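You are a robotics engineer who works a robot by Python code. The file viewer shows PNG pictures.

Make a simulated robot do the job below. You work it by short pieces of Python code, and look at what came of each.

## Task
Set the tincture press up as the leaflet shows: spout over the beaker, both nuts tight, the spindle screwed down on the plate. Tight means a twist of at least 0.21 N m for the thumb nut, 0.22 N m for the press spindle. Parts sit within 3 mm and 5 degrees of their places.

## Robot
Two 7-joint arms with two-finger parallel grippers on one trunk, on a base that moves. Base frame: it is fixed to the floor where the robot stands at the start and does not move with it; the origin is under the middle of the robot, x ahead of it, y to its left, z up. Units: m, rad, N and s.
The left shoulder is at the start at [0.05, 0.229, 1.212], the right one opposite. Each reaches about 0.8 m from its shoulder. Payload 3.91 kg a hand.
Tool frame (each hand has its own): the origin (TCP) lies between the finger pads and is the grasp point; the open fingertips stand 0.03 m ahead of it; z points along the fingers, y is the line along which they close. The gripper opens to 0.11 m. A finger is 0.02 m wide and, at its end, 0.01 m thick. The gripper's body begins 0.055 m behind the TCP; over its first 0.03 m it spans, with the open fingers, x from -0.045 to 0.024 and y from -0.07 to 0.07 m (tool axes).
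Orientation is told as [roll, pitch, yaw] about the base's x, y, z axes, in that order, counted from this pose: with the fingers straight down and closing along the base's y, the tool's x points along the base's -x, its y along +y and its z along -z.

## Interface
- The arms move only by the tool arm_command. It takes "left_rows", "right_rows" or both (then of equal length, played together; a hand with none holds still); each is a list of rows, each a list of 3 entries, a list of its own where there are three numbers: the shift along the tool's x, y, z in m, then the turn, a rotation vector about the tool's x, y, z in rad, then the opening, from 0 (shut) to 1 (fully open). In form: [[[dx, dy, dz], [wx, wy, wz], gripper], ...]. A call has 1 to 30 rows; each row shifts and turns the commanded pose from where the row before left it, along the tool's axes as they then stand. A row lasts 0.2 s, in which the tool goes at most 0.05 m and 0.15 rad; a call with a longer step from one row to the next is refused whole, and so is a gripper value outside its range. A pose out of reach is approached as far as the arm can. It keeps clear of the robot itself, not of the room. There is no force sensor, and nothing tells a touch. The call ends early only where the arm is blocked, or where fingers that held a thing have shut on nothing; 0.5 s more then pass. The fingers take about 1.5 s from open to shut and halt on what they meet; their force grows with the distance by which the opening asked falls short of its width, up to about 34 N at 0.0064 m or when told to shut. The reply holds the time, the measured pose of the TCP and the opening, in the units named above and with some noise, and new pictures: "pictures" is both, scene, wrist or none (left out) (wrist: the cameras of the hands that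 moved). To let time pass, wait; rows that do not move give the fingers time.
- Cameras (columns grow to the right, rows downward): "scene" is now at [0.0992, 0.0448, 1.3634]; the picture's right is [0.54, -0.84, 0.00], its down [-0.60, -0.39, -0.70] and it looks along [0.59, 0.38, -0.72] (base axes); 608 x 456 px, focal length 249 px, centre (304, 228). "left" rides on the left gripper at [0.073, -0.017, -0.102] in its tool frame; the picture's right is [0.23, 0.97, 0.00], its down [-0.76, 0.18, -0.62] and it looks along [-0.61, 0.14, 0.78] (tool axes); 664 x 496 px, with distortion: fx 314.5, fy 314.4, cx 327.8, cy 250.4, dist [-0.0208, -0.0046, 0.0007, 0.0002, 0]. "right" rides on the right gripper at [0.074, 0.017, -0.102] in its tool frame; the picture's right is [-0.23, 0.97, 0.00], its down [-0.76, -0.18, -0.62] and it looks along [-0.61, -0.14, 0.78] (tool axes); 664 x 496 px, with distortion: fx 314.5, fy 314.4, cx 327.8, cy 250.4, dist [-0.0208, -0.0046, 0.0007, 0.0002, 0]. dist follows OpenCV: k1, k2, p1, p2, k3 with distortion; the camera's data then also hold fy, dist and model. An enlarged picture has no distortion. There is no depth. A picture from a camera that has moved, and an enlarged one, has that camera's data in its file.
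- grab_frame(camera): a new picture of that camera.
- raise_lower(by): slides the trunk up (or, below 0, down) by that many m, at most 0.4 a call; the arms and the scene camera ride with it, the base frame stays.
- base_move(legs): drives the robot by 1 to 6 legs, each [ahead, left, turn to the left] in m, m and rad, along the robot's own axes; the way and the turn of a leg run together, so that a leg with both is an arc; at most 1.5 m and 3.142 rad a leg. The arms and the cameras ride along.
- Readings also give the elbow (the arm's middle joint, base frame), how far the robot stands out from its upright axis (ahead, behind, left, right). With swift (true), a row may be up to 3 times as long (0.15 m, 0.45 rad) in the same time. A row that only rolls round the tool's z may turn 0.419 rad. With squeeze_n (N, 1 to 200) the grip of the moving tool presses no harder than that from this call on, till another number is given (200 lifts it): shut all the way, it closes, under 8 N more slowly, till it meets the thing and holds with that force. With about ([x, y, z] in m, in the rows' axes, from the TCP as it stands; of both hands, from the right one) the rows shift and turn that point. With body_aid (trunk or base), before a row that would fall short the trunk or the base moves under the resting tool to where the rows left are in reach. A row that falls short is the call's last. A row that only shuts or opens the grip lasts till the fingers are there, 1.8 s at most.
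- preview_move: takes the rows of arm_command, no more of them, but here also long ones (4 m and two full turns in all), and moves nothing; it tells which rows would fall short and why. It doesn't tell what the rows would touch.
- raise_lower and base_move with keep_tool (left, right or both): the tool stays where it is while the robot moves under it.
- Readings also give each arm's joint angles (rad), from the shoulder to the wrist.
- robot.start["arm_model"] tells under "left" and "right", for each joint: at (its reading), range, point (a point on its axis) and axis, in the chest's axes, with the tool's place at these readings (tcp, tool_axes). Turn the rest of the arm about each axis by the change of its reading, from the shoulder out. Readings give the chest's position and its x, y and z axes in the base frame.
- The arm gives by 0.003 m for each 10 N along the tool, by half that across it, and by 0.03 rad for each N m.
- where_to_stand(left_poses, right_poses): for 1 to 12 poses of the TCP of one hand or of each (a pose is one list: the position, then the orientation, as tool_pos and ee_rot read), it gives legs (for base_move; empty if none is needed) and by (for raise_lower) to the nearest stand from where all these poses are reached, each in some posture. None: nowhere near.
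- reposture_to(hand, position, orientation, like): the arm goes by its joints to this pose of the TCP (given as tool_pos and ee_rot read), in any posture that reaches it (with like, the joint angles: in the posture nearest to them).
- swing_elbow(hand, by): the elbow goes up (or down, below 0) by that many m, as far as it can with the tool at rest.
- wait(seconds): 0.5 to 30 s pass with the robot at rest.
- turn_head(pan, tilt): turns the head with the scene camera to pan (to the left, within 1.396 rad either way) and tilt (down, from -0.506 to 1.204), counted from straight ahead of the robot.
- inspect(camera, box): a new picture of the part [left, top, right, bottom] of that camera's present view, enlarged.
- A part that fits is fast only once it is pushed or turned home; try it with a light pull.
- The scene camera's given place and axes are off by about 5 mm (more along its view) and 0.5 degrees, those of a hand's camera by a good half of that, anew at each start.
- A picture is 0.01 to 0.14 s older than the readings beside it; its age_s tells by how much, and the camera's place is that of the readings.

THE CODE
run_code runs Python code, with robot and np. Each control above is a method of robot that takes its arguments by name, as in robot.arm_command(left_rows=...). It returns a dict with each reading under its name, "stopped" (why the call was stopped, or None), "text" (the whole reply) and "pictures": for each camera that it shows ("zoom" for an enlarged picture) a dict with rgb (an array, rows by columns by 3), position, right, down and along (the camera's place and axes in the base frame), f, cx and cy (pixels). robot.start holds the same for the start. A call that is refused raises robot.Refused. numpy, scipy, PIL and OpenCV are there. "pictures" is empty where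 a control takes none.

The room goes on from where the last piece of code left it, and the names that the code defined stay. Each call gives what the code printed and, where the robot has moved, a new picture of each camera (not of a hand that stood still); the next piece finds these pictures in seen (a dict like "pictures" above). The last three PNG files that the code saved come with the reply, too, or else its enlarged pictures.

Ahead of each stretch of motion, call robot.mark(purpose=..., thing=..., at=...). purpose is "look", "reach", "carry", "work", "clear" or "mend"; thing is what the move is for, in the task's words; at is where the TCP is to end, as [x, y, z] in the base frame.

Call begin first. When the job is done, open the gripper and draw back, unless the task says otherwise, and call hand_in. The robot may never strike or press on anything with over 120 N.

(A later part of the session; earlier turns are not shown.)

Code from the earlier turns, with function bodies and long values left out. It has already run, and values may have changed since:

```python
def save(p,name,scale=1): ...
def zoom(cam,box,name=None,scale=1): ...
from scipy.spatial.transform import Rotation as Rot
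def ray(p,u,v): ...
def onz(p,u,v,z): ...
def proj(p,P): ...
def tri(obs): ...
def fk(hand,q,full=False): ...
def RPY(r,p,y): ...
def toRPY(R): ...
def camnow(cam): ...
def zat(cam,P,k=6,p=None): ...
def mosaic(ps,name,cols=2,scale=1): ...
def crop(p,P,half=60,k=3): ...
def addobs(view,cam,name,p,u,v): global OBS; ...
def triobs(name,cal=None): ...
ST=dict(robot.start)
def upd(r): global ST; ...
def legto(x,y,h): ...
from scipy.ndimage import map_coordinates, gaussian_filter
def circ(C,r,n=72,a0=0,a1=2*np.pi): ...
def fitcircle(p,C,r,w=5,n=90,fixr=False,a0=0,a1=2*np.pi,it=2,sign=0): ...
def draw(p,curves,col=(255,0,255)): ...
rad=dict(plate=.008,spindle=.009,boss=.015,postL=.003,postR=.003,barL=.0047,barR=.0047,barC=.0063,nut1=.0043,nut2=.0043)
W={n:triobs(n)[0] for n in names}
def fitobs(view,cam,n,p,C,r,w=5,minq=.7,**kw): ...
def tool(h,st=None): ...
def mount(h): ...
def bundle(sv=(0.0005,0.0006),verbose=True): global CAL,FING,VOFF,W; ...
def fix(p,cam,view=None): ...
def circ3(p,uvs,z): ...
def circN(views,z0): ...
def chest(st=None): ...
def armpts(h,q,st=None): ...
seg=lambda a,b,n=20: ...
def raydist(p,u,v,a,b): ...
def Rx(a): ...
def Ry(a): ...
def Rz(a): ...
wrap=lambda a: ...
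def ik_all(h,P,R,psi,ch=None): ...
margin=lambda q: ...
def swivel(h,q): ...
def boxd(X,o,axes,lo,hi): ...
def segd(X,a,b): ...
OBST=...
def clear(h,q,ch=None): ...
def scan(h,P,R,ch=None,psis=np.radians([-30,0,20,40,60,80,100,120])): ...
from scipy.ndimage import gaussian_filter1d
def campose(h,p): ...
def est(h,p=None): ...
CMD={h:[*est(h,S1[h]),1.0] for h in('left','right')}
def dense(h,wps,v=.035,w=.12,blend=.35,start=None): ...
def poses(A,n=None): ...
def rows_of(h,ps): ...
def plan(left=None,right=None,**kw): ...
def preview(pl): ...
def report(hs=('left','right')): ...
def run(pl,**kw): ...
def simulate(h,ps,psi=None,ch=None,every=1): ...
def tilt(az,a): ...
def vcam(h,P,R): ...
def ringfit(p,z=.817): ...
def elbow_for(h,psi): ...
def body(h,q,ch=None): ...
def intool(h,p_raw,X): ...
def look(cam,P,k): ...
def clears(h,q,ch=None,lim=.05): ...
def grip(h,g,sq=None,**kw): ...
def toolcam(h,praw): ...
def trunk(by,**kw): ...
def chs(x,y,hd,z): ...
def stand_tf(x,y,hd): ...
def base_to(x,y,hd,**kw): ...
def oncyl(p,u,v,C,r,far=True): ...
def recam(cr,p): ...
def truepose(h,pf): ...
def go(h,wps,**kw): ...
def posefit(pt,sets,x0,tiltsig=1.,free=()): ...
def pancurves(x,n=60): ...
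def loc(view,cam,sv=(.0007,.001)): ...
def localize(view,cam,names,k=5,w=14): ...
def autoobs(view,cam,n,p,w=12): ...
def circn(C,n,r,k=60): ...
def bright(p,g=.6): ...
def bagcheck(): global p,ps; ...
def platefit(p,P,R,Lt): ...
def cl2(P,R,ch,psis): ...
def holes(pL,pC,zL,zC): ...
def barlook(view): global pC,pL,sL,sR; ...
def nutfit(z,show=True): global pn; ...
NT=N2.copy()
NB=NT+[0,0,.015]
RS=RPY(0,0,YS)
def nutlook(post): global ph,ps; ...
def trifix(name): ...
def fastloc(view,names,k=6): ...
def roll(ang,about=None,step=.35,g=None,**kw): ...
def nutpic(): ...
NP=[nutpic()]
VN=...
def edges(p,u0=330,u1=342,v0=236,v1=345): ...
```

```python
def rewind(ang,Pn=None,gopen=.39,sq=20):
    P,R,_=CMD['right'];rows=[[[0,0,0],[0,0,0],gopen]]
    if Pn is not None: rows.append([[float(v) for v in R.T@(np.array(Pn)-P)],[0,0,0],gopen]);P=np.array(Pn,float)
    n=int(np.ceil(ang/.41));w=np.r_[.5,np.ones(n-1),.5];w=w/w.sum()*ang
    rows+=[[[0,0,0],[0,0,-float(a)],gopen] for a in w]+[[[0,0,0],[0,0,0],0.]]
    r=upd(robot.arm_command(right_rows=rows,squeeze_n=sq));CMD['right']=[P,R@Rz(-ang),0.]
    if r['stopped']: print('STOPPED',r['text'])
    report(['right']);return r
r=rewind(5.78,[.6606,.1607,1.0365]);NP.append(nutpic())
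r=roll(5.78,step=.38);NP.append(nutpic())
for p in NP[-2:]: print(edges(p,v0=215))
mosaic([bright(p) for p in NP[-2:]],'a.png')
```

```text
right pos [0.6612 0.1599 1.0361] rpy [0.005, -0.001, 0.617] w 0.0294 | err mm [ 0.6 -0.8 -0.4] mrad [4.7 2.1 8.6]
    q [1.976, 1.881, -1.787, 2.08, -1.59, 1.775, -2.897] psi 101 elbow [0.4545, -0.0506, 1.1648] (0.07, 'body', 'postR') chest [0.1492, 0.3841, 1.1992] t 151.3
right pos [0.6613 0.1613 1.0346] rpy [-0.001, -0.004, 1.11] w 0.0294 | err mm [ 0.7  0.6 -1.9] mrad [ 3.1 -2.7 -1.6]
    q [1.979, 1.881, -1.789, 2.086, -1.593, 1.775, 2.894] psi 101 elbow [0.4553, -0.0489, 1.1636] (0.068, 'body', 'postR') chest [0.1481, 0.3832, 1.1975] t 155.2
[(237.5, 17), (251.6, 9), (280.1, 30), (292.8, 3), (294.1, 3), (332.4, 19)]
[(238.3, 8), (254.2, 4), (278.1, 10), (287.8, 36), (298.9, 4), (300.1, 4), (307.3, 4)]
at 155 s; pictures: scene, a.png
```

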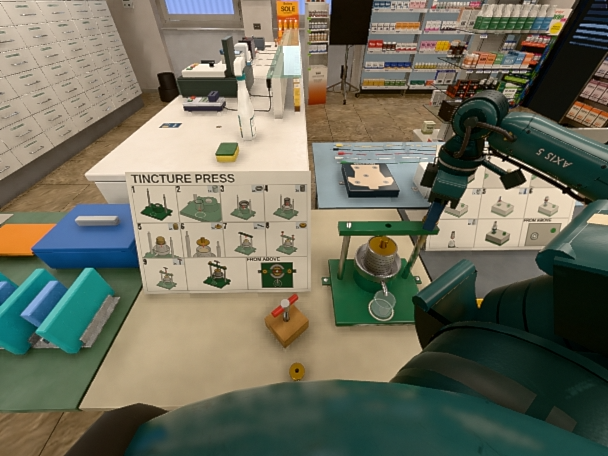

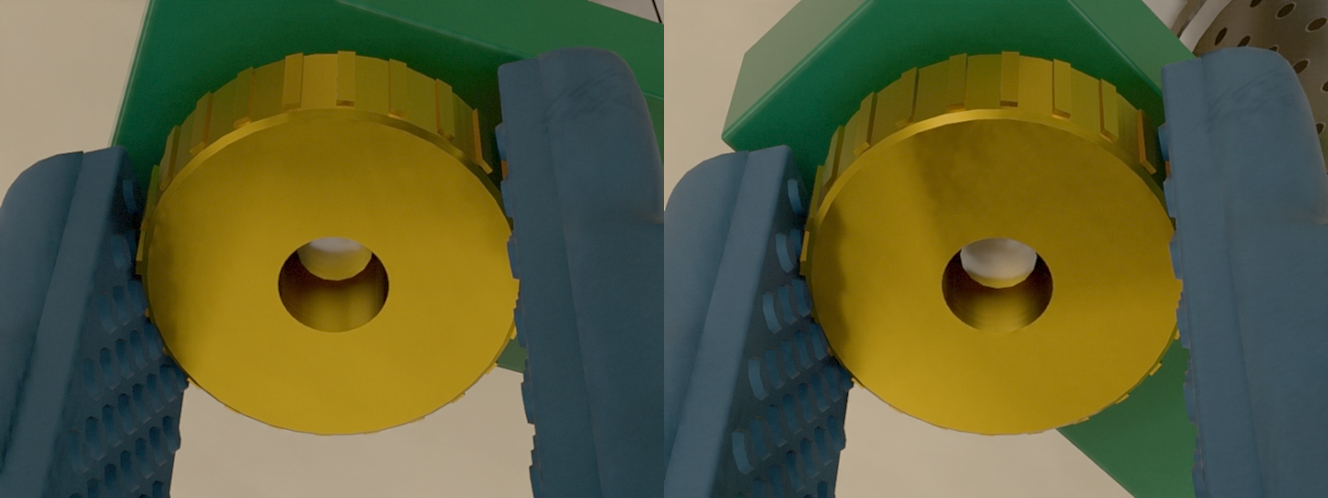

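```python
def ribphase(p):
    """phase (deg, mod 15) of the knurl in the hand frame, from the ribs' lower outline"""
    pt=toolcam('right',p);best=None
    for z in(-.0175,):
        f=fitcircle(pt,onz(pt,334,286,z),.0043,12,it=3,sign=1)
    g=fitcircle(pt,f[0],.0145,6,it=3);o=pt['position'];C=o+(f[0]-o)*.0145/g[1]
    a=np.radians(np.arange(125,210,.1));acc=0
    for dz in np.arange(.002,.008,.0005):
        uv=proj(pt,C+np.stack([.0153*np.cos(a),.0153*np.sin(a),-dz+0*a],1));v=map_coordinates(p['rgb'].astype(float).sum(2),[uv[:,1]-.5,uv[:,0]-.5],order=1)
        acc=acc+np.abs(gaussian_filter1d(v,2,order=1))/(v+30)
    z=np.sum(acc*np.hanning(len(a))*np.exp(24j*a));return round(float(np.degrees(np.angle(z))/24%15),2),np.round(C,4)
for p in NP: print(ribphase(p))
r=rewind(5.78,[.6605,.1606,1.0352],sq=16);NP.append(nutpic());ph0=ribphase(NP[-1])[0];print(ph0,edges(NP[-1],v0=215))
tot=0
for a in(1.45,1.55,1.5,1.28):
    r=roll(a,step=.38);tot+=a;NP.append(nutpic());ph=ribphase(NP[-1])[0];print(tot,ph,edges(NP[-1],v0=215))
    e=Rot.from_matrix(tool('right')[1]@CMD['right'][1].T).as_rotvec()[2]
    if r['stopped'] or abs((ph-ph0+7.5)%15-7.5)>1.3 or e>.012: break
mosaic([bright(p) for p in NP[-2:]],'a.png')
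```

```text
(12.81, array([ 0.0007, -0.    , -0.0175]))
(13.78, array([ 0.001 , -0.0001, -0.018 ]))
(14.58, array([ 0.0009, -0.0001, -0.0176]))
(12.93, array([-0.0002,  0.    , -0.0167]))
(12.73, array([ 0.0001, -0.0001, -0.0171]))
right pos [0.6608 0.1601 1.0345] rpy [-0.001, -0.003, 0.613] w 0.0294 | err mm [ 0.3 -0.5 -0.7] mrad [ 0.9 -3.   4.6]
    q [1.983, 1.883, -1.798, 2.086, -1.599, 1.773, -2.892] psi 101 elbow [0.4553, -0.0489, 1.1636] (0.069, 'body', 'postR') chest [0.1488, 0.385, 1.1995] t 160.8
10.71 [(241.6, 28), (254.8, 4), (272.2, 11), (291.5, 32), (305.0, 4), (336.4, 23)]
right pos [0.6608 0.1596 1.0343] rpy [0.003, 0.002, -0.838] w 0.0294 | err mm [ 0.3 -1.  -0.9] mrad [ 3.5 -0.9  3.6]
    q [1.939, 1.878, -1.759, 2.084, -1.587, 1.765, -1.442] psi 100 elbow [0.4526, -0.051, 1.1675] (0.068, 'body', 'postR') chest [0.1494, 0.384, 1.1968] t 162.6
1.45 9.08 [(241.1, 16), (293.1, 20), (335.9, 25)]
at 163 s; pictures: scene, right, a.png
```

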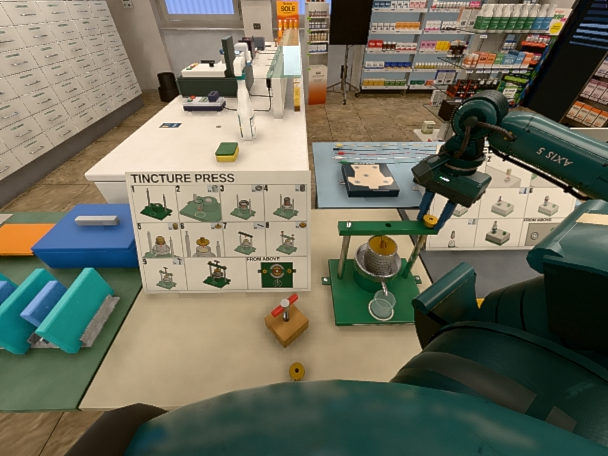

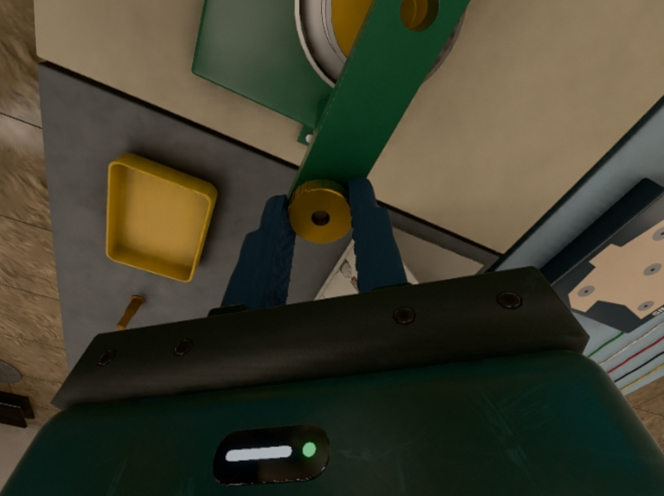

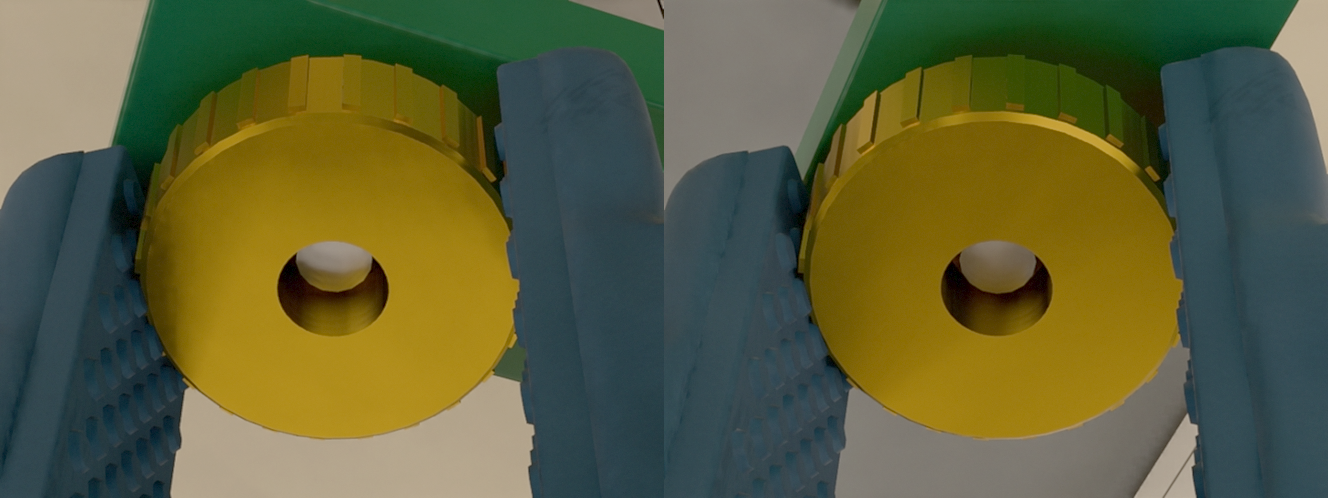

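```python
def yawerr(): return Rot.from_matrix(tool('right')[1]@CMD['right'][1].T).as_rotvec()[2]
n0=len(NP)-1
for a in(1.55,1.5,1.28):
    r=roll(a,step=.38);tot+=a;NP.append(nutpic());ph=ribphase(NP[-1])[0];print(tot,ph,edges(NP[-1],v0=215))
    if r['stopped'] or abs((ph-10+7.5)%15-7.5)>3 or yawerr()>.011: break
def strips(ps): mosaic([bright(p)['rgb'][40:150,130:540] for p in ps],'a.png',1,2)
strips(NP[n0:])
```

```text
right pos [0.6603 0.1596 1.034 ] rpy [-0.001, 0.003, -2.39] w 0.0294 | err mm [-0.2 -1.  -1.2] mrad [ 2.8 -1.5  1.6]
    q [1.97, 1.883, -1.789, 2.086, -1.593, 1.768, 0.11] psi 101 elbow [0.4549, -0.0481, 1.1639] (0.067, 'body', 'postR') chest [0.1496, 0.384, 1.198] t 164.4
3.0 11.91 [(240.7, 44), (290.0, 33), (295.0, 25), (335.6, 63)]
right pos [0.6602 0.159  1.0337] rpy [-0.008, -0.002, 2.398] w 0.0294 | err mm [-0.3 -1.6 -1.5] mrad [ 7.2 -4.   6.4]
    q [1.998, 1.887, -1.81, 2.086, -1.599, 1.775, 1.604] psi 101 elbow [0.4554, -0.0479, 1.1604] (0.067, 'body', 'postR') chest [0.1494, 0.3843, 1.1978] t 165.7
4.5 9.33 [(241.6, 16), (297.1, 35), (335.9, 16)]
right pos [0.6605 0.159  1.0336] rpy [0.0, -0.008, 1.116] w 0.0294 | err mm [ 0.  -1.6 -1.6] mrad [ 7.2 -3.5  4.4]
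    q [1.99, 1.883, -1.805, 2.084, -1.597, 1.772, 2.889] psi 101 elbow [0.4523, -0.0537, 1.1612] (0.066, 'body', 'postR') chest [0.1493, 0.3839, 1.1976] t 167.0
5.78 10.96 [(241.5, 16), (298.5, 35), (306.8, 3), (309.5, 3), (323.5, 4), (330.6, 4), (335.7, 7)]
at 167 s; pictures: scene, right, a.png
```

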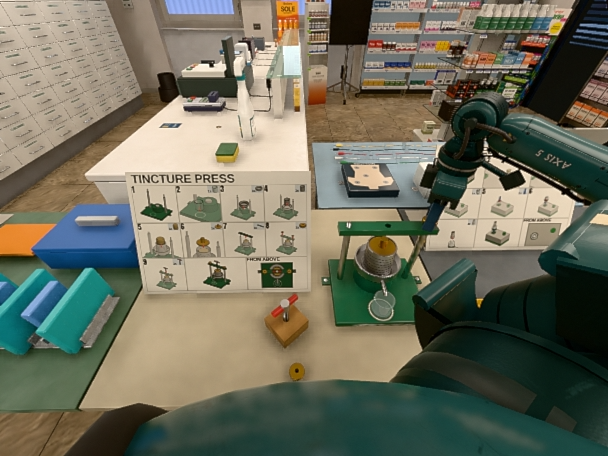

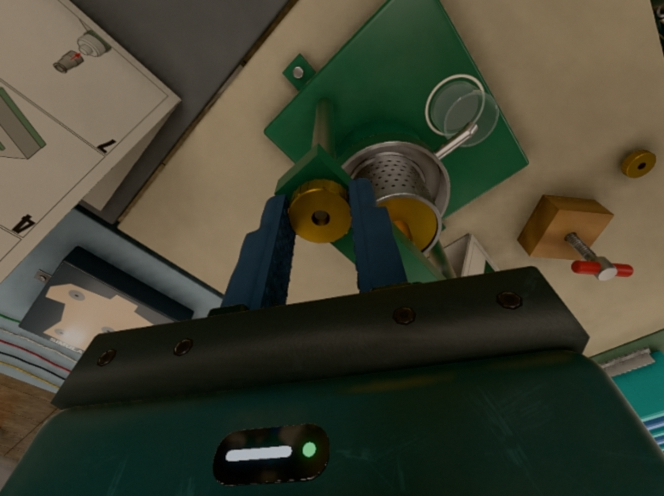

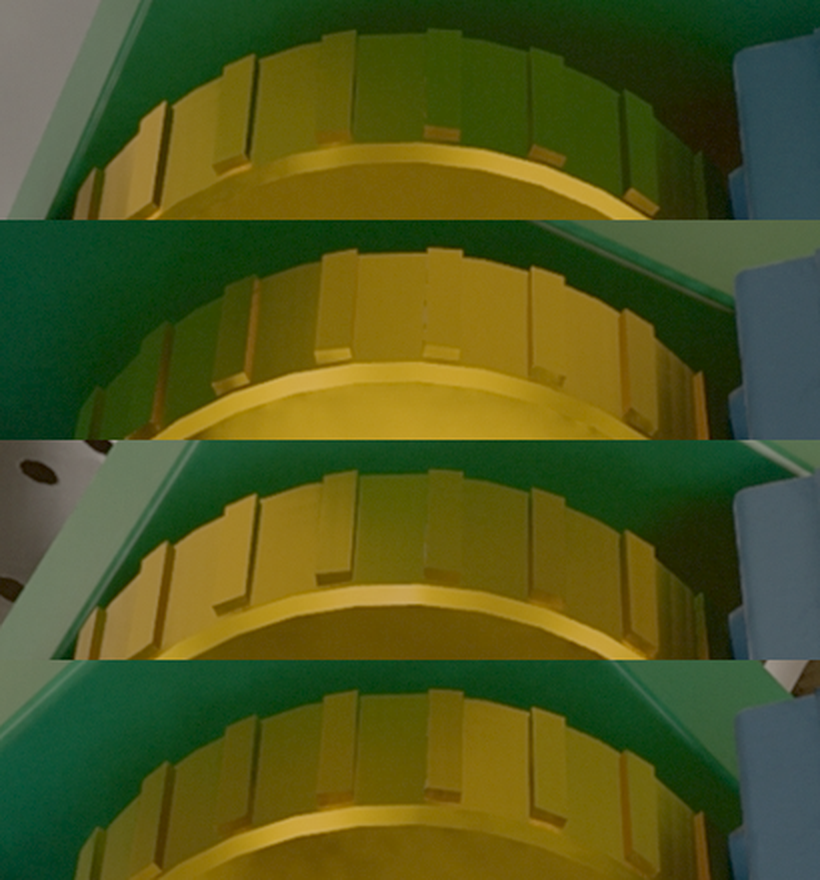

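```python
r=rewind(3.6,[.6605,.1610,1.0345],sq=16);NP.append(nutpic());n0=len(NP)-1;print(edges(NP[-1],v0=215))
r=roll(1.75,step=.3);NP.append(nutpic());print(edges(NP[-1],v0=215))
strips(NP[n0:])
```

```text
right pos [0.6613 0.1606 1.0364] rpy [0.0, 0.004, -1.567] w 0.0292 | err mm [ 0.8 -0.4  1.9] mrad [4.  0.  4.6]
    q [1.979, 1.88, -1.792, 2.082, -1.592, 1.775, -0.712] psi 101 elbow [0.4535, -0.0488, 1.1622] (0.068, 'body', 'postR') chest [0.1492, 0.384, 1.198] t 171.7
[(230.4, 36), (284.6, 24), (288.2, 38), (324.5, 78)]
right pos [0.6613 0.1606 1.0361] rpy [-0.002, 0.0, 2.965] w 0.0291 | err mm [ 0.8 -0.4  1.6] mrad [ 2.  -0.4  3.4]
    q [1.969, 1.878, -1.784, 2.082, -1.592, 1.773, 1.04] psi 101 elbow [0.4566, -0.0497, 1.1654] (0.068, 'body', 'postR') chest [0.1473, 0.3837, 1.1969] t 173.5
[(230.7, 21), (286.5, 4), (290.7, 52), (324.7, 30)]
at 173 s; pictures: scene, right, a.png
```

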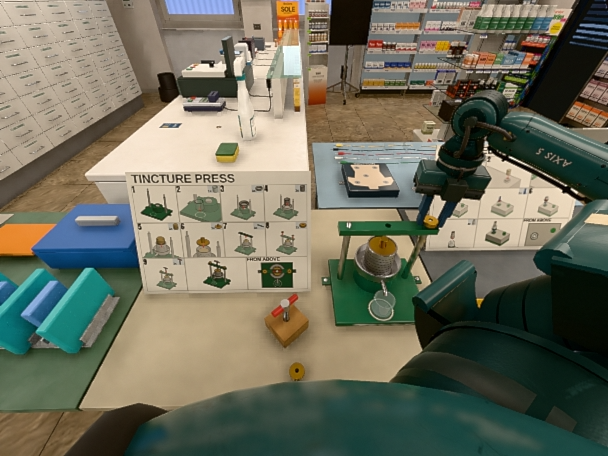

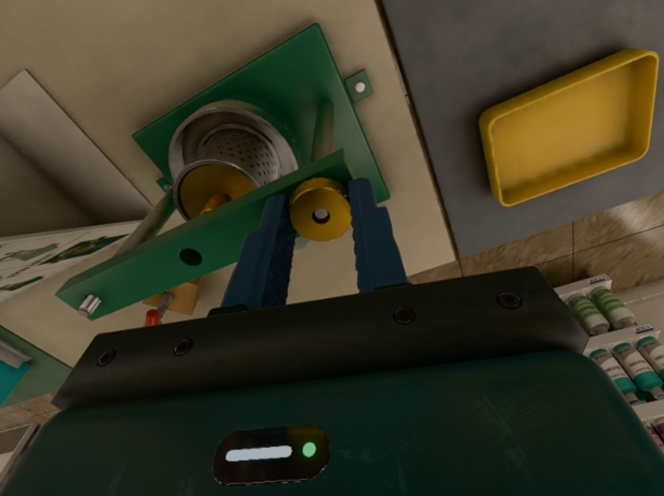

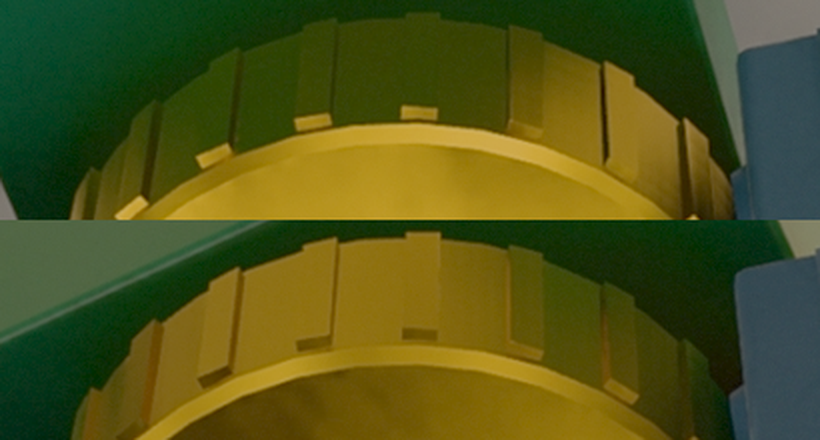

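```python
def yawerr2(p):
    return Rot.from_matrix(est('right',p)[1]@CMD['right'][1].T).as_rotvec()[2]
print('base',yawerr2(NP[-1]));n0=len(NP)-1
for i in range(3):
    r=roll(.3,step=.15);NP.append(nutpic());e=yawerr2(NP[-1]);print(round(e*1e3,1),ribphase(NP[-1]),edges(NP[-1],v0=215))
    if e>.008 or r['stopped']: break
strips(NP[n0:])
```

```text
base 0.0027096281336672213
right pos [0.6616 0.1604 1.0361] rpy [0.001, 0.002, 2.662] w 0.0285 | err mm [ 1.1 -0.6  1.6] mrad [-1.8 -1.3  0.4]
    q [1.99, 1.878, -1.798, 2.084, -1.595, 1.782, 1.344] psi 101 elbow [0.4542, -0.0522, 1.1629] (0.068, 'body', 'postR') chest [0.1475, 0.3834, 1.1964] t 174.4
0.2 (10.25, array([ 0.0008, -0.0001, -0.0187])) [(234.6, 19), (294.4, 51), (328.4, 25)]
right pos [0.6611 0.1607 1.0361] rpy [-0.002, 0.001, 2.373] w 0.0294 | err mm [ 0.6 -0.3  1.6] mrad [ 0.7 -2.1 11.4]
    q [1.963, 1.88, -1.777, 2.086, -1.592, 1.775, 1.634] psi 101 elbow [0.4535, -0.0483, 1.1649] (0.067, 'body', 'postR') chest [0.1477, 0.384, 1.1964] t 175.1
11.9 (4.74, array([-0.0005,  0.    , -0.0182])) [(225.0, 11), (285.3, 41), (319.1, 21)]
at 175 s; pictures: scene, right, a.png
```

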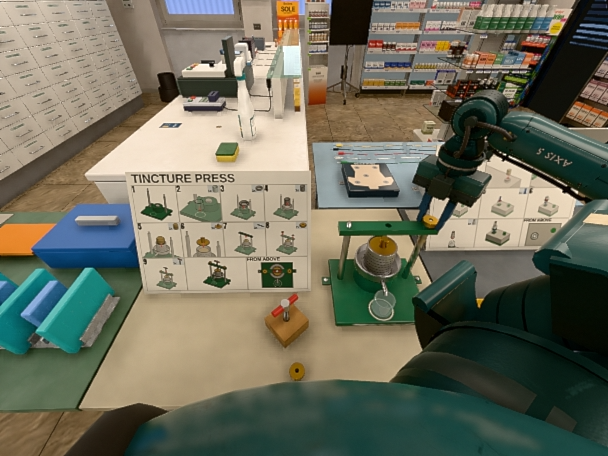

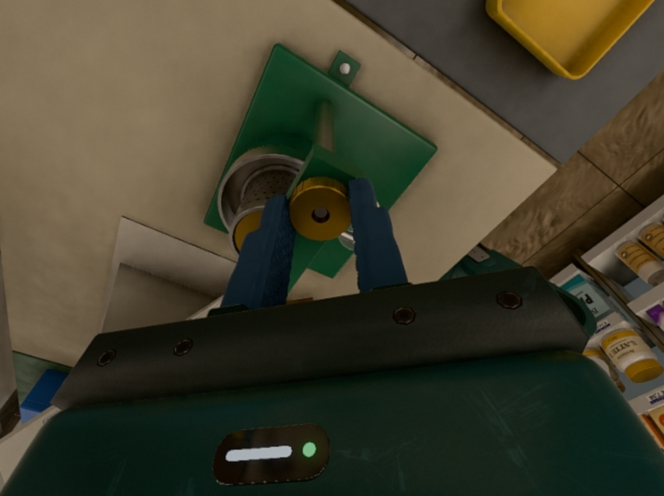

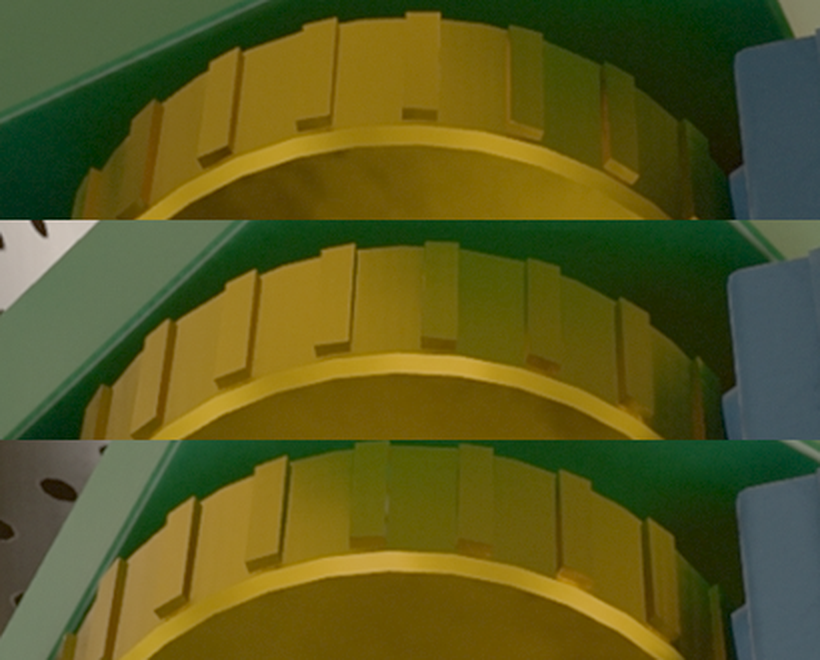

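```python
n0=len(NP)-1
for i in range(3):
    r=roll(.17,step=.09,squeeze_n=30);NP.append(nutpic());e=yawerr2(NP[-1]);print(round(e*1e3,1),ribphase(NP[-1]),edges(NP[-1],v0=205))
    if e>.019 or r['stopped']: break
mosaic([bright(p)['rgb'][20:150,130:540] for p in NP[n0:]],'a.png',1,2)
```

```text
right pos [0.6615 0.1604 1.036 ] rpy [0.0, 0.002, 2.197] w 0.0292 | err mm [ 1.  -0.6  1.5] mrad [-1.6 -1.2  5.4]
    q [1.986, 1.878, -1.798, 2.082, -1.597, 1.778, 1.808] psi 101 elbow [0.4536, -0.0487, 1.1631] (0.067, 'body', 'postR') chest [0.1472, 0.3836, 1.197] t 175.8
5.8 (13.31, array([ 0.0004, -0.0001, -0.0186])) [(231.3, 14), (291.5, 35), (325.4, 17)]
right pos [0.6611 0.1611 1.0359] rpy [0.003, 0.003, 2.024] w 0.0289 | err mm [0.6 0.1 1.4] mrad [-4.   1.4  2.4]
    q [1.969, 1.874, -1.787, 2.084, -1.593, 1.775, 1.983] psi 101 elbow [0.4546, -0.0508, 1.1628] (0.067, 'body', 'postR') chest [0.147, 0.3837, 1.197] t 177.1
3.0 (9.84, array([-0.0002, -0.0001, -0.0186])) [(225.7, 11), (259.5, 3), (285.9, 26), (297.1, 3), (307.4, 3), (314.9, 3), (319.8, 7)]
right pos [0.6615 0.1615 1.0341] rpy [-0.001, 0.001, 1.865] w 0.0286 | err mm [ 1.   0.5 -0.4] mrad [-0.7 -1.2 13.4]
    q [1.986, 1.88, -1.799, 2.084, -1.597, 1.777, 2.138] psi 101 elbow [0.4557, -0.0508, 1.1625] (0.068, 'body', 'postR') chest [0.1484, 0.3832, 1.1984] t 178.0
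13.9 (1.5, array([ 0.0004, -0.0001, -0.0187])) [(231.5, 14), (264.2, 3), (267.1, 3), (291.5, 32), (297.1, 3), (305.0, 3), (313.3, 4), (320.9, 4), (324.8, 4)]
at 178 s; pictures: scene, right, a.png
```

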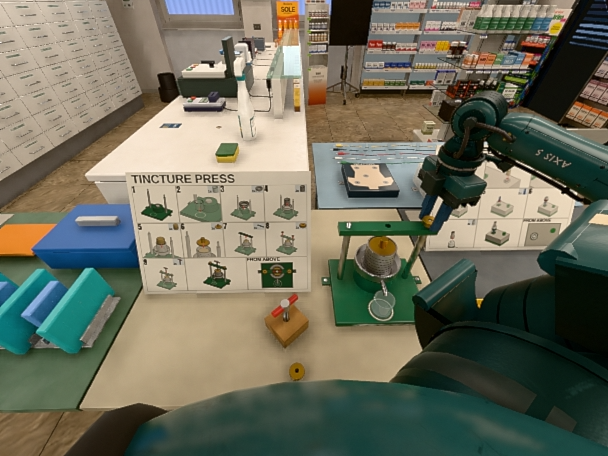

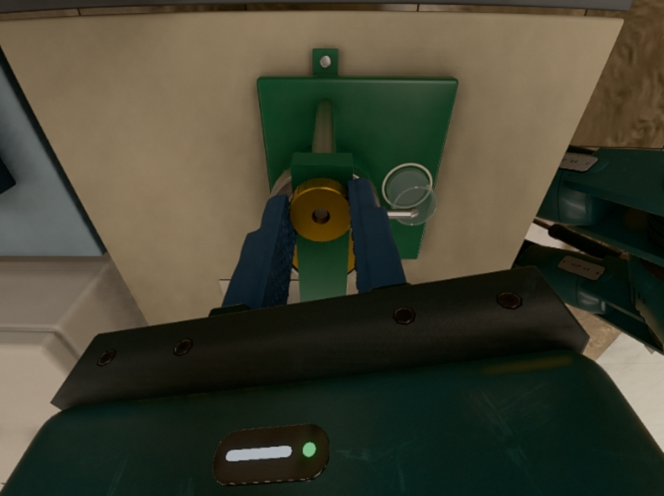

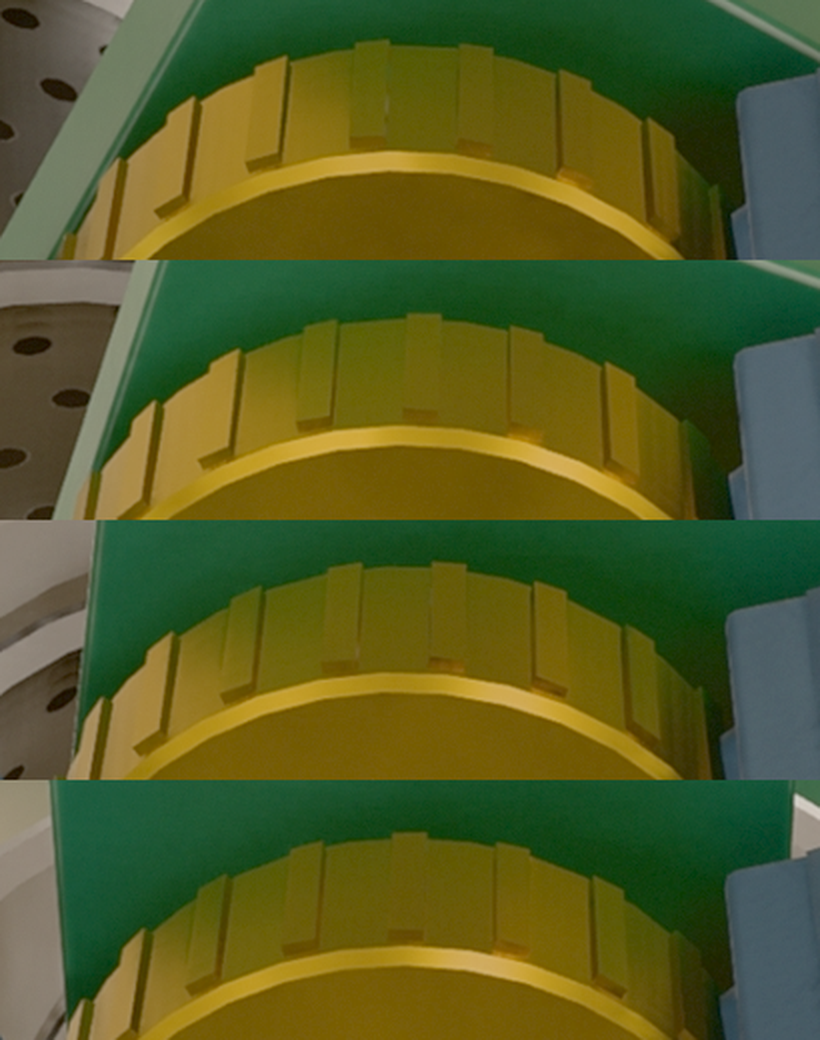

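```python
y0=yawerr2(NP[-1]);pa=zoom('right',[225,30,445,195])
robot.mark(purpose='clear',thing='thumb nut',at=[.65,.18,1.08])
r=grip('right',.42);p=nutpic();y1=yawerr2(p);print('spring-back mrad',(y0-y1)*1e3,'Nm',(y0-y1)/.03)
pb=zoom('right',[225,30,445,195])
ps=look('scene',W['postR'],6)
mosaic([pa,pb,draw(crop(ps,W['postR'],83,3),[circ(W['postR']+[0,0,.003],.0145,36)])],'a.png')
```

```text
right pos [0.663  0.1613 1.0342] rpy [-0.003, -0.001, 1.857] w 0.0465 | err mm [ 2.5  0.3 -0.3] mrad [ 1.8 -2.6  5.4]
    q [1.984, 1.88, -1.801, 2.082, -1.599, 1.773, 2.147] psi 101 elbow [0.4557, -0.0508, 1.1625] (0.067, 'body', 'postR') chest [0.1487, 0.3833, 1.1983] t 178.6
spring-back mrad 8.232434698541883 Nm 0.27441448995139617
at 179 s; pictures: scene, right, a.png
```

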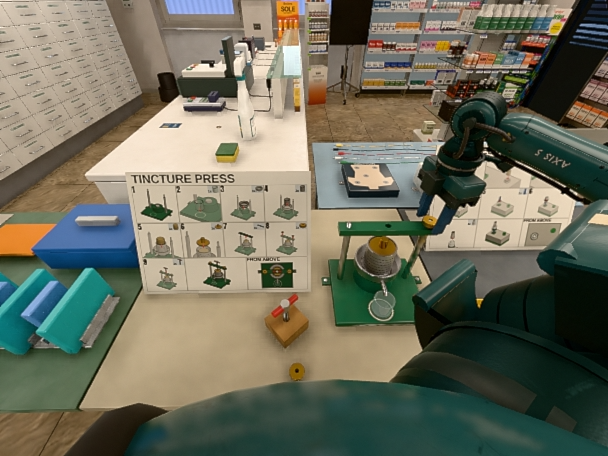

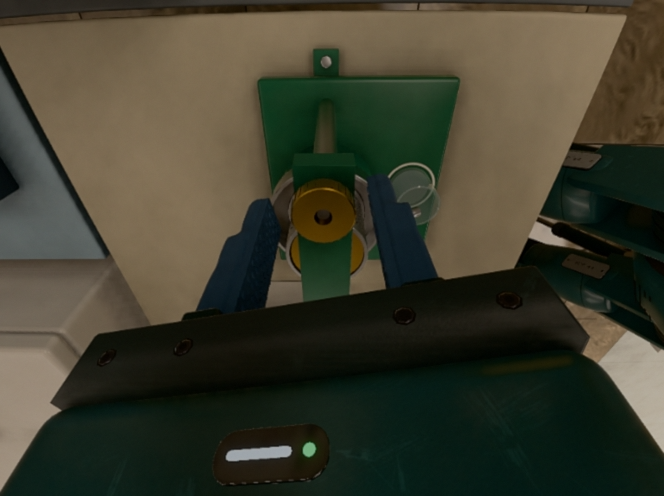

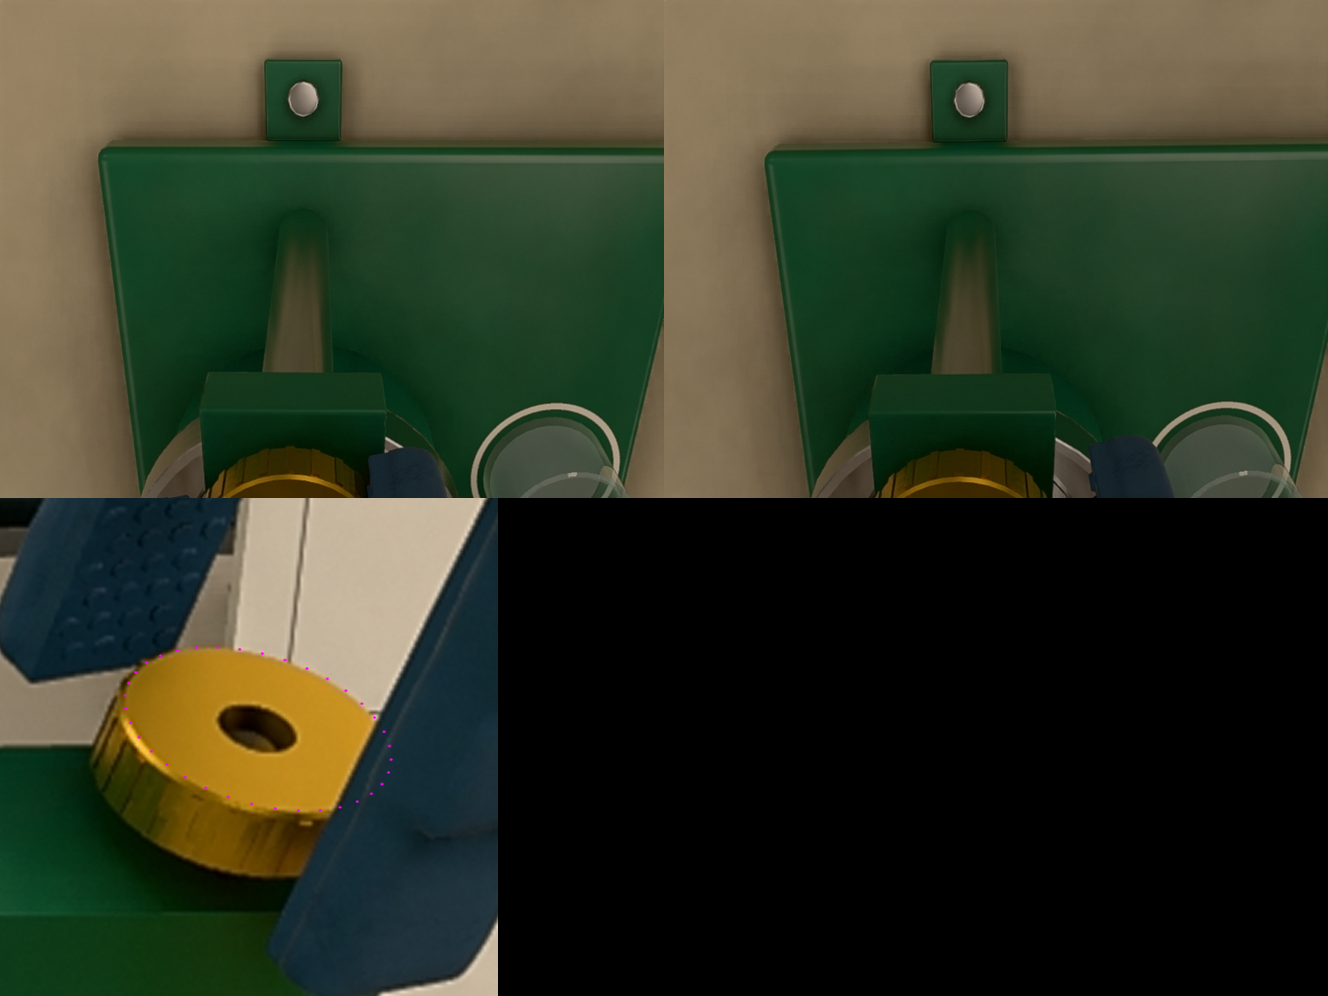

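```python
robot.mark(purpose='work',thing='thumb nut',at=[.66,.161,1.034])
P0=CMD['right'][0]+[-.0008,0,-.0004];Rc_=CMD['right'][1]
r=run({'right':[(P0,Rc_,.42),(P0,Rc_,0.)]},squeeze_n=200);NP.append(nutpic());n0=len(NP)-1;print(yawerr2(NP[-1]))
for i in range(5):
    r=roll(.14,step=.07);NP.append(nutpic());e=yawerr2(NP[-1]);print(round(e*1e3,1),ST['right_gripper_width'])
    if e>.018 or r['stopped']: break
mosaic([bright(p)['rgb'][30:130,130:540] for p in NP[n0:]],'a.png',1,2)
```

```text
right pos [0.6609 0.16   1.0323] rpy [-0.005, -0.001, 1.857] w 0.0282 | err mm [ 1.2 -1.  -1.8] mrad [ 2.4 -4.5  5.4]
    q [1.983, 1.883, -1.801, 2.087, -1.6, 1.77, 2.147] psi 101 elbow [0.4535, -0.0475, 1.1639] (0.067, 'body', 'postR') chest [0.1488, 0.3834, 1.1984] t 179.4
0.005500674074680615
right pos [0.6609 0.1602 1.0323] rpy [-0.003, 0.0, 1.736] w 0.0283 | err mm [ 1.2 -0.8 -1.8] mrad [ 0.5 -3.  24.4]
    q [1.97, 1.881, -1.792, 2.089, -1.599, 1.766, 2.272] psi 101 elbow [0.4554, -0.0512, 1.1644] (0.067, 'body', 'postR') chest [0.1487, 0.3834, 1.1983] t 180.1
23.3 0.0283
at 180 s; pictures: scene, right, a.png
```

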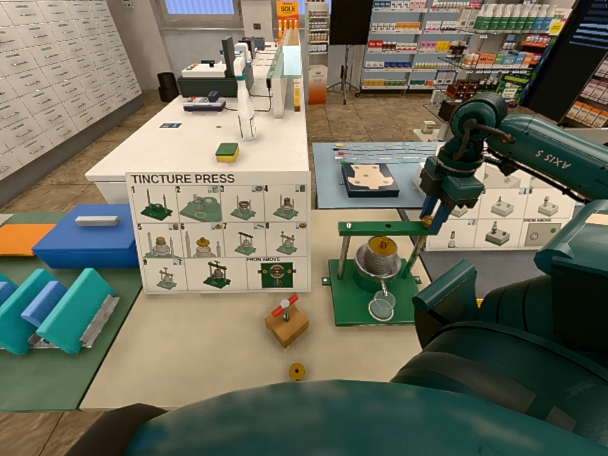

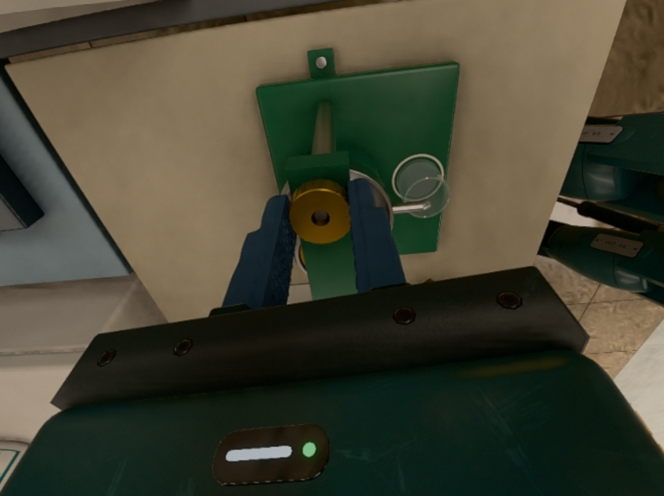

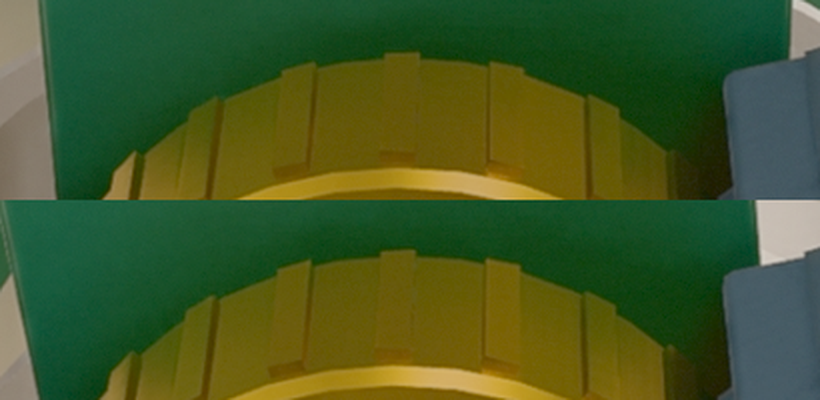

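```python
import inspect as _i
p1=look('scene',W['spindle']-[0,0,.03],5);p2=look('scene',W['nut1'],6)
p0=fix(robot.grab_frame(camera='scene')['pictures']['scene'],'scene')
save(p0['rgb'] if False else draw(p0,[]),'s.png')
mosaic([draw(p1,[circ(W['spindle'],.009,24)]),draw(p2,[circ(W['nut1'],.0145,24)])],'a.png',scale=1.3)
print(OBST.keys(), rad)
```

```text
dict_keys(['leaflet', 'counter', 'neb', 'postL', 'postR', 'gusset', 'spindle', 'stack', 'bar']) {'plate': 0.008, 'spindle': 0.009, 'boss': 0.017, 'postL': 0.003, 'postR': 0.003, 'barL': 0.00485, 'barR': 0.00485, 'barC': 0.0069, 'nut1': 0.0043, 'nut2': 0.0043, 'bag': 0.0239, 'bk': 0.031, 'knob': 0.008, 'hole': 0.0069, 'tabR': 0.0045, 'tabL': 0.0045}
at 180 s; pictures: s.png, a.png
```

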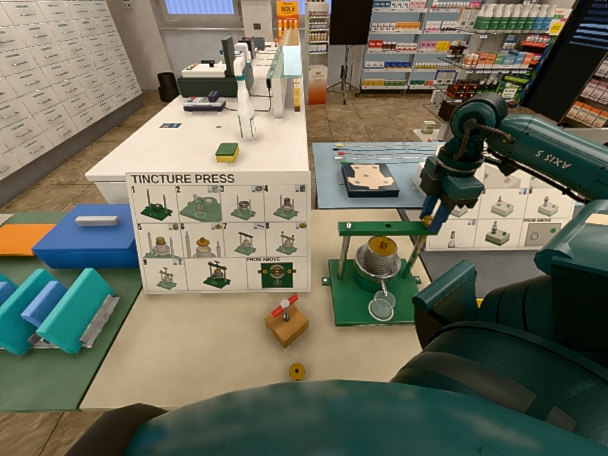

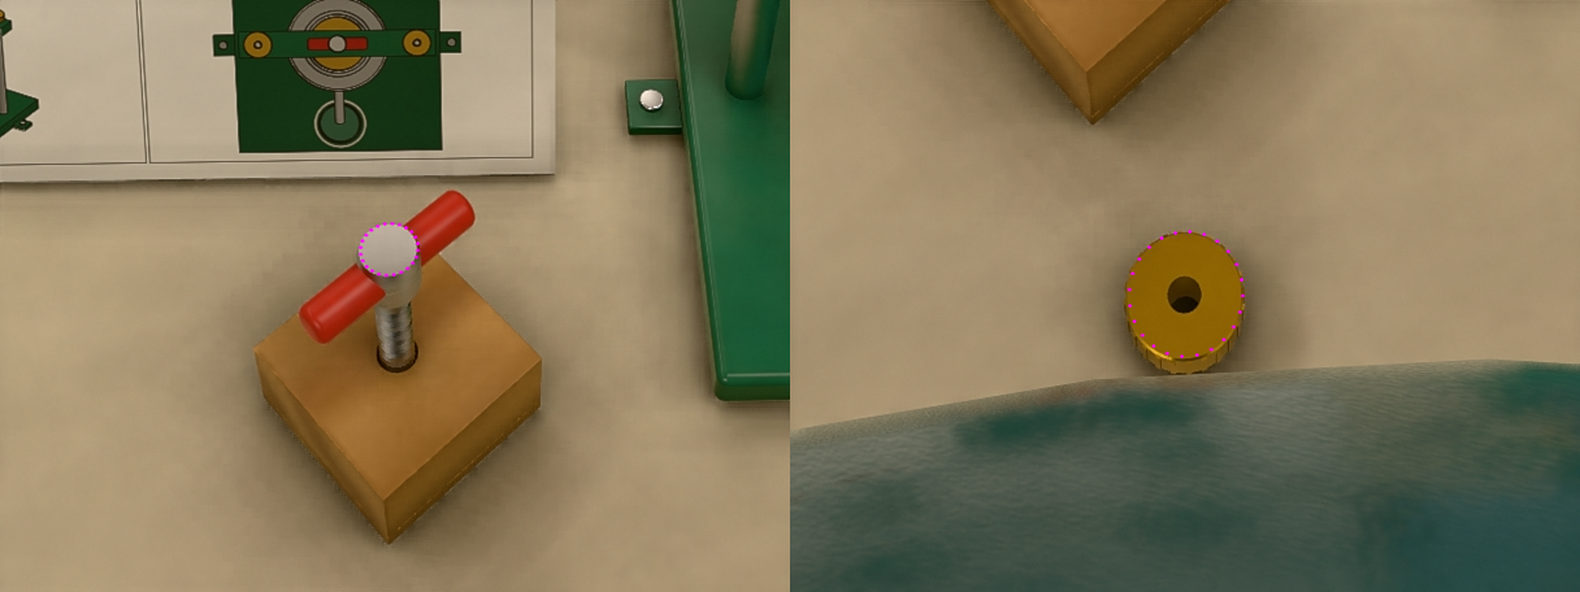

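```python
for z in(.890,.893,.896):
    A=onz(p1,461/1.3,205/1.3,z);B=onz(p1,315/1.3,328/1.3,z);print(z,A,B,(A+B)/2,np.linalg.norm(A-B),np.degrees(np.arctan2(*(A-B)[1::-1])))
for z in(.83,.835,.84,.845): print(z,onz(p1,397/1.3,355/1.3,z))
print(onz(p1,389/1.3,545/1.3,.8005),[onz(p1,386/1.3,501/1.3,z) for z in(.835,.84,.845)])
for yaw in np.arange(-3,3.1,.5):
    print(yaw,cl2([.423,.4269,.8338],RPY(0,0,yaw),None,[np.degrees(swivel('right',np.array(ST['right_joint angles'])))]))
```

```text
0.89 [0.5431 0.4363 0.89  ] [0.4977 0.4782 0.89  ] [0.5204 0.4572 0.89  ] 0.06177714105480352 -42.70363735250253
0.893 [0.5412 0.4361 0.893 ] [0.4961 0.4777 0.893 ] [0.5187 0.4569 0.893 ] 0.06138029263200521 -42.70363735250253
0.896 [0.5394 0.4359 0.896 ] [0.4946 0.4773 0.896 ] [0.517  0.4566 0.896 ] 0.060983444209206934 -42.7036373525025
0.83 [0.5206 0.4578 0.83  ]
0.835 [0.518  0.4573 0.835 ]
0.84 [0.5155 0.4568 0.84  ]
0.845 [0.513  0.4563 0.845 ]
[0.4689 0.4564 0.8005] [array([0.469 , 0.4558, 0.835 ]), array([0.467 , 0.4553, 0.84  ]), array([0.4649, 0.4548, 0.845 ])]
-3.0 [(np.float64(100.64334766813248), [0.99, 0.76, -1.72, 2.32, 1.48, 2.14], (0.015, 'cam', 'spindle'))]
-2.5 [(np.float64(100.64334766813248), [0.99, 0.76, -1.72, 2.32, 1.48, 1.64], (0.008, 'cam', 'spindle'))]
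-2.0 [(np.float64(100.64334766813248), [0.99, 0.76, -1.72, 2.32, 1.48, 1.14], (0.009, 'body', 'spindle'))]
-1.5 [(np.float64(100.64334766813248), [0.99, 0.76, -1.72, 2.32, 1.48, 0.64], (0.002, 'body', 'spindle'))]
-1.0 [(np.float64(100.64334766813248), [0.99, 0.76, -1.72, 2.32, 1.48, 0.14], (0.002, 'body', 'spindle'))]
-0.5 [(np.float64(100.64334766813248), [0.99, 0.76, -1.72, 2.32, 1.48, -0.36], (0.003, 'body', 'spindle'))]
0.0 [(np.float64(100.64334766813248), [0.99, 0.76, -1.72, 2.32, 1.48, -0.86], (0.014, 'body', 'spindle'))]
0.5 [(np.float64(100.64334766813248), [0.99, 0.76, -1.72, 2.32, 1.48, -1.36], (0.016, 'body', 'spindle'))]
1.0 [(np.float64(100.64334766813248), [0.99, 0.76, -1.72, 2.32, 1.48, -1.86], (0.003, 'body', 'spindle'))]
1.5 [(np.float64(100.64334766813248), [0.99, 0.76, -1.72, 2.32, 1.48, -2.36], (0.001, 'body', 'spindle'))]
2.0 [(np.float64(100.64334766813248), [0.99, 0.76, -1.72, 2.32, 1.48, -2.86], (0.005, 'body', 'spindle'))]
2.5 [(np.float64(100.64334766813248), [0.99, 0.76, -1.72, 2.32, 1.48, 2.92], (0.005, 'body', 'spindle'))]
3.0 [(np.float64(100.64334766813248), [0.99, 0.76, -1.72, 2.32, 1.48, 2.42], (0.019, 'upper', 'postR'))]
at 180 s; pictures: none, as the robot has not moved
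```

```python
HA=np.array([.5412,.4361,.893]);HB=np.array([.4961,.4777,.893])
def blockd(X):
    L=(X-np.array([.518,.457,.818]))@Rz(np.radians(-42.7));d=np.abs(L)-[.035,.035,.0175]
    return np.linalg.norm(np.maximum(d,0),axis=-1)
OBST['spindle']=lambda X:np.minimum(np.minimum(segd(X,HA,HB)-.007,segd(X,W['spindle']-[0,0,.006],W['spindle']-[0,0,.1])-.012),blockd(X))
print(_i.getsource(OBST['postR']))
for psi in(90,100,110,120,130):
    so=[q for q in ik_all('right',np.array([.423,.4269,.8338]),RPY(0,0,.3),np.radians(psi),None) if q[5]>0 and q[0]>0]
    for q in so:
        c,Rc=chest();pts=c+fk('right',q,True)[2]@Rc.T
        print(psi,np.round(q,2),round(margin(q),2),'elbow',np.round(pts[3],3),'wrist',np.round(pts[5],3),clears('right',q,None,.07))
print(ST.keys());print(ST['right_elbow'] if 'right_elbow' in ST else '')
print([j['range'] for j in robot.start['arm_model']['right']['joints']] if 'joints' in robot.start['arm_model']['right'] else robot.start['arm_model']['right'])
```

```text
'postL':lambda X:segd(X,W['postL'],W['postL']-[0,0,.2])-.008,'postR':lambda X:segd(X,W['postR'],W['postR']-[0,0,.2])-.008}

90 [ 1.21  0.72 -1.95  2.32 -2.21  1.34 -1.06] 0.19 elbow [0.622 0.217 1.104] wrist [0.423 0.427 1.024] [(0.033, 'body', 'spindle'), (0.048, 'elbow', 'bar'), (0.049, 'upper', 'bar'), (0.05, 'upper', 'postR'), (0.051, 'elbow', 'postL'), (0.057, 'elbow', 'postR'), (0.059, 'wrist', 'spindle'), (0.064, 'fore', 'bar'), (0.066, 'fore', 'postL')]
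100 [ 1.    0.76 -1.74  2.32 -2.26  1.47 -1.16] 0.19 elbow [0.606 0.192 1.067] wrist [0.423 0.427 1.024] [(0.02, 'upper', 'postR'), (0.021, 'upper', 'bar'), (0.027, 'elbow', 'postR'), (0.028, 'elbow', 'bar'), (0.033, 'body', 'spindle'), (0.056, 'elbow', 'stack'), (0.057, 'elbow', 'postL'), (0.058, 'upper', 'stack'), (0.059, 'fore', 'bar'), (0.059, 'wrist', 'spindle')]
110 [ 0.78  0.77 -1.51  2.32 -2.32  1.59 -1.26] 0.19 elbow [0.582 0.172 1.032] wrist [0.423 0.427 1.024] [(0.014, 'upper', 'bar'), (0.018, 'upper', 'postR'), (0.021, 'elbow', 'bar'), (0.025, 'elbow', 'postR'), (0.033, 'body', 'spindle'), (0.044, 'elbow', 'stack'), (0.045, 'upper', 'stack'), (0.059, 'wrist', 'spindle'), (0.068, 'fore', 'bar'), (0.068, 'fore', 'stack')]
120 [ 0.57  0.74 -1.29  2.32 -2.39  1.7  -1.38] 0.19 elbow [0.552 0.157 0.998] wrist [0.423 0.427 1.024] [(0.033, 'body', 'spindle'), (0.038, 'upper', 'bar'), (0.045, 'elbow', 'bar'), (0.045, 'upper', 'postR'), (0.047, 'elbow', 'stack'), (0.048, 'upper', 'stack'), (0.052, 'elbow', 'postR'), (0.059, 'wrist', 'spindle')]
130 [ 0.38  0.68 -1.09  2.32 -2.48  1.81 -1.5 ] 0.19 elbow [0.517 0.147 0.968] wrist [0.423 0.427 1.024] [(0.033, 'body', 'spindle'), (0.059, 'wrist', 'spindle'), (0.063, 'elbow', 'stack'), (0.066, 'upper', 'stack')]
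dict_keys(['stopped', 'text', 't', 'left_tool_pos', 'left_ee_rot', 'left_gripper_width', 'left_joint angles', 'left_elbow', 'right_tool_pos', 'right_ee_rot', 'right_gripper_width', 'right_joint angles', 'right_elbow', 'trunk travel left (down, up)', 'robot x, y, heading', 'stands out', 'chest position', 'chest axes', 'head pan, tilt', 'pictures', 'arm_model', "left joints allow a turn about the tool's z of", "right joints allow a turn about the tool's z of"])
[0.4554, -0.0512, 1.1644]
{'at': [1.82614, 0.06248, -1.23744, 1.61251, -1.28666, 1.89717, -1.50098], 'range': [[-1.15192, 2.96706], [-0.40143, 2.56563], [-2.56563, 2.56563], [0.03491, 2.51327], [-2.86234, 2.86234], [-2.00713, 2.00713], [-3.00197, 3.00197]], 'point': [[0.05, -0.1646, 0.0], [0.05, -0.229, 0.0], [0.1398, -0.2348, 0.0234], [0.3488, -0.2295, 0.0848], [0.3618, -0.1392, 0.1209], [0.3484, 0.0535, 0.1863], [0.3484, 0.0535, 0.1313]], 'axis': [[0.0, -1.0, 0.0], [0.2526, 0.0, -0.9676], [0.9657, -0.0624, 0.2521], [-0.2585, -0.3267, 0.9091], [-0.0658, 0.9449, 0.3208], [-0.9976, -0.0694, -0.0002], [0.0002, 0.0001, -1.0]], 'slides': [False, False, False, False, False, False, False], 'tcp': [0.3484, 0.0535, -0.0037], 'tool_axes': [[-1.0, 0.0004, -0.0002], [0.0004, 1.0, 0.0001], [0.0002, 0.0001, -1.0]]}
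at 180 s; pictures: none, as the robot has not moved
```

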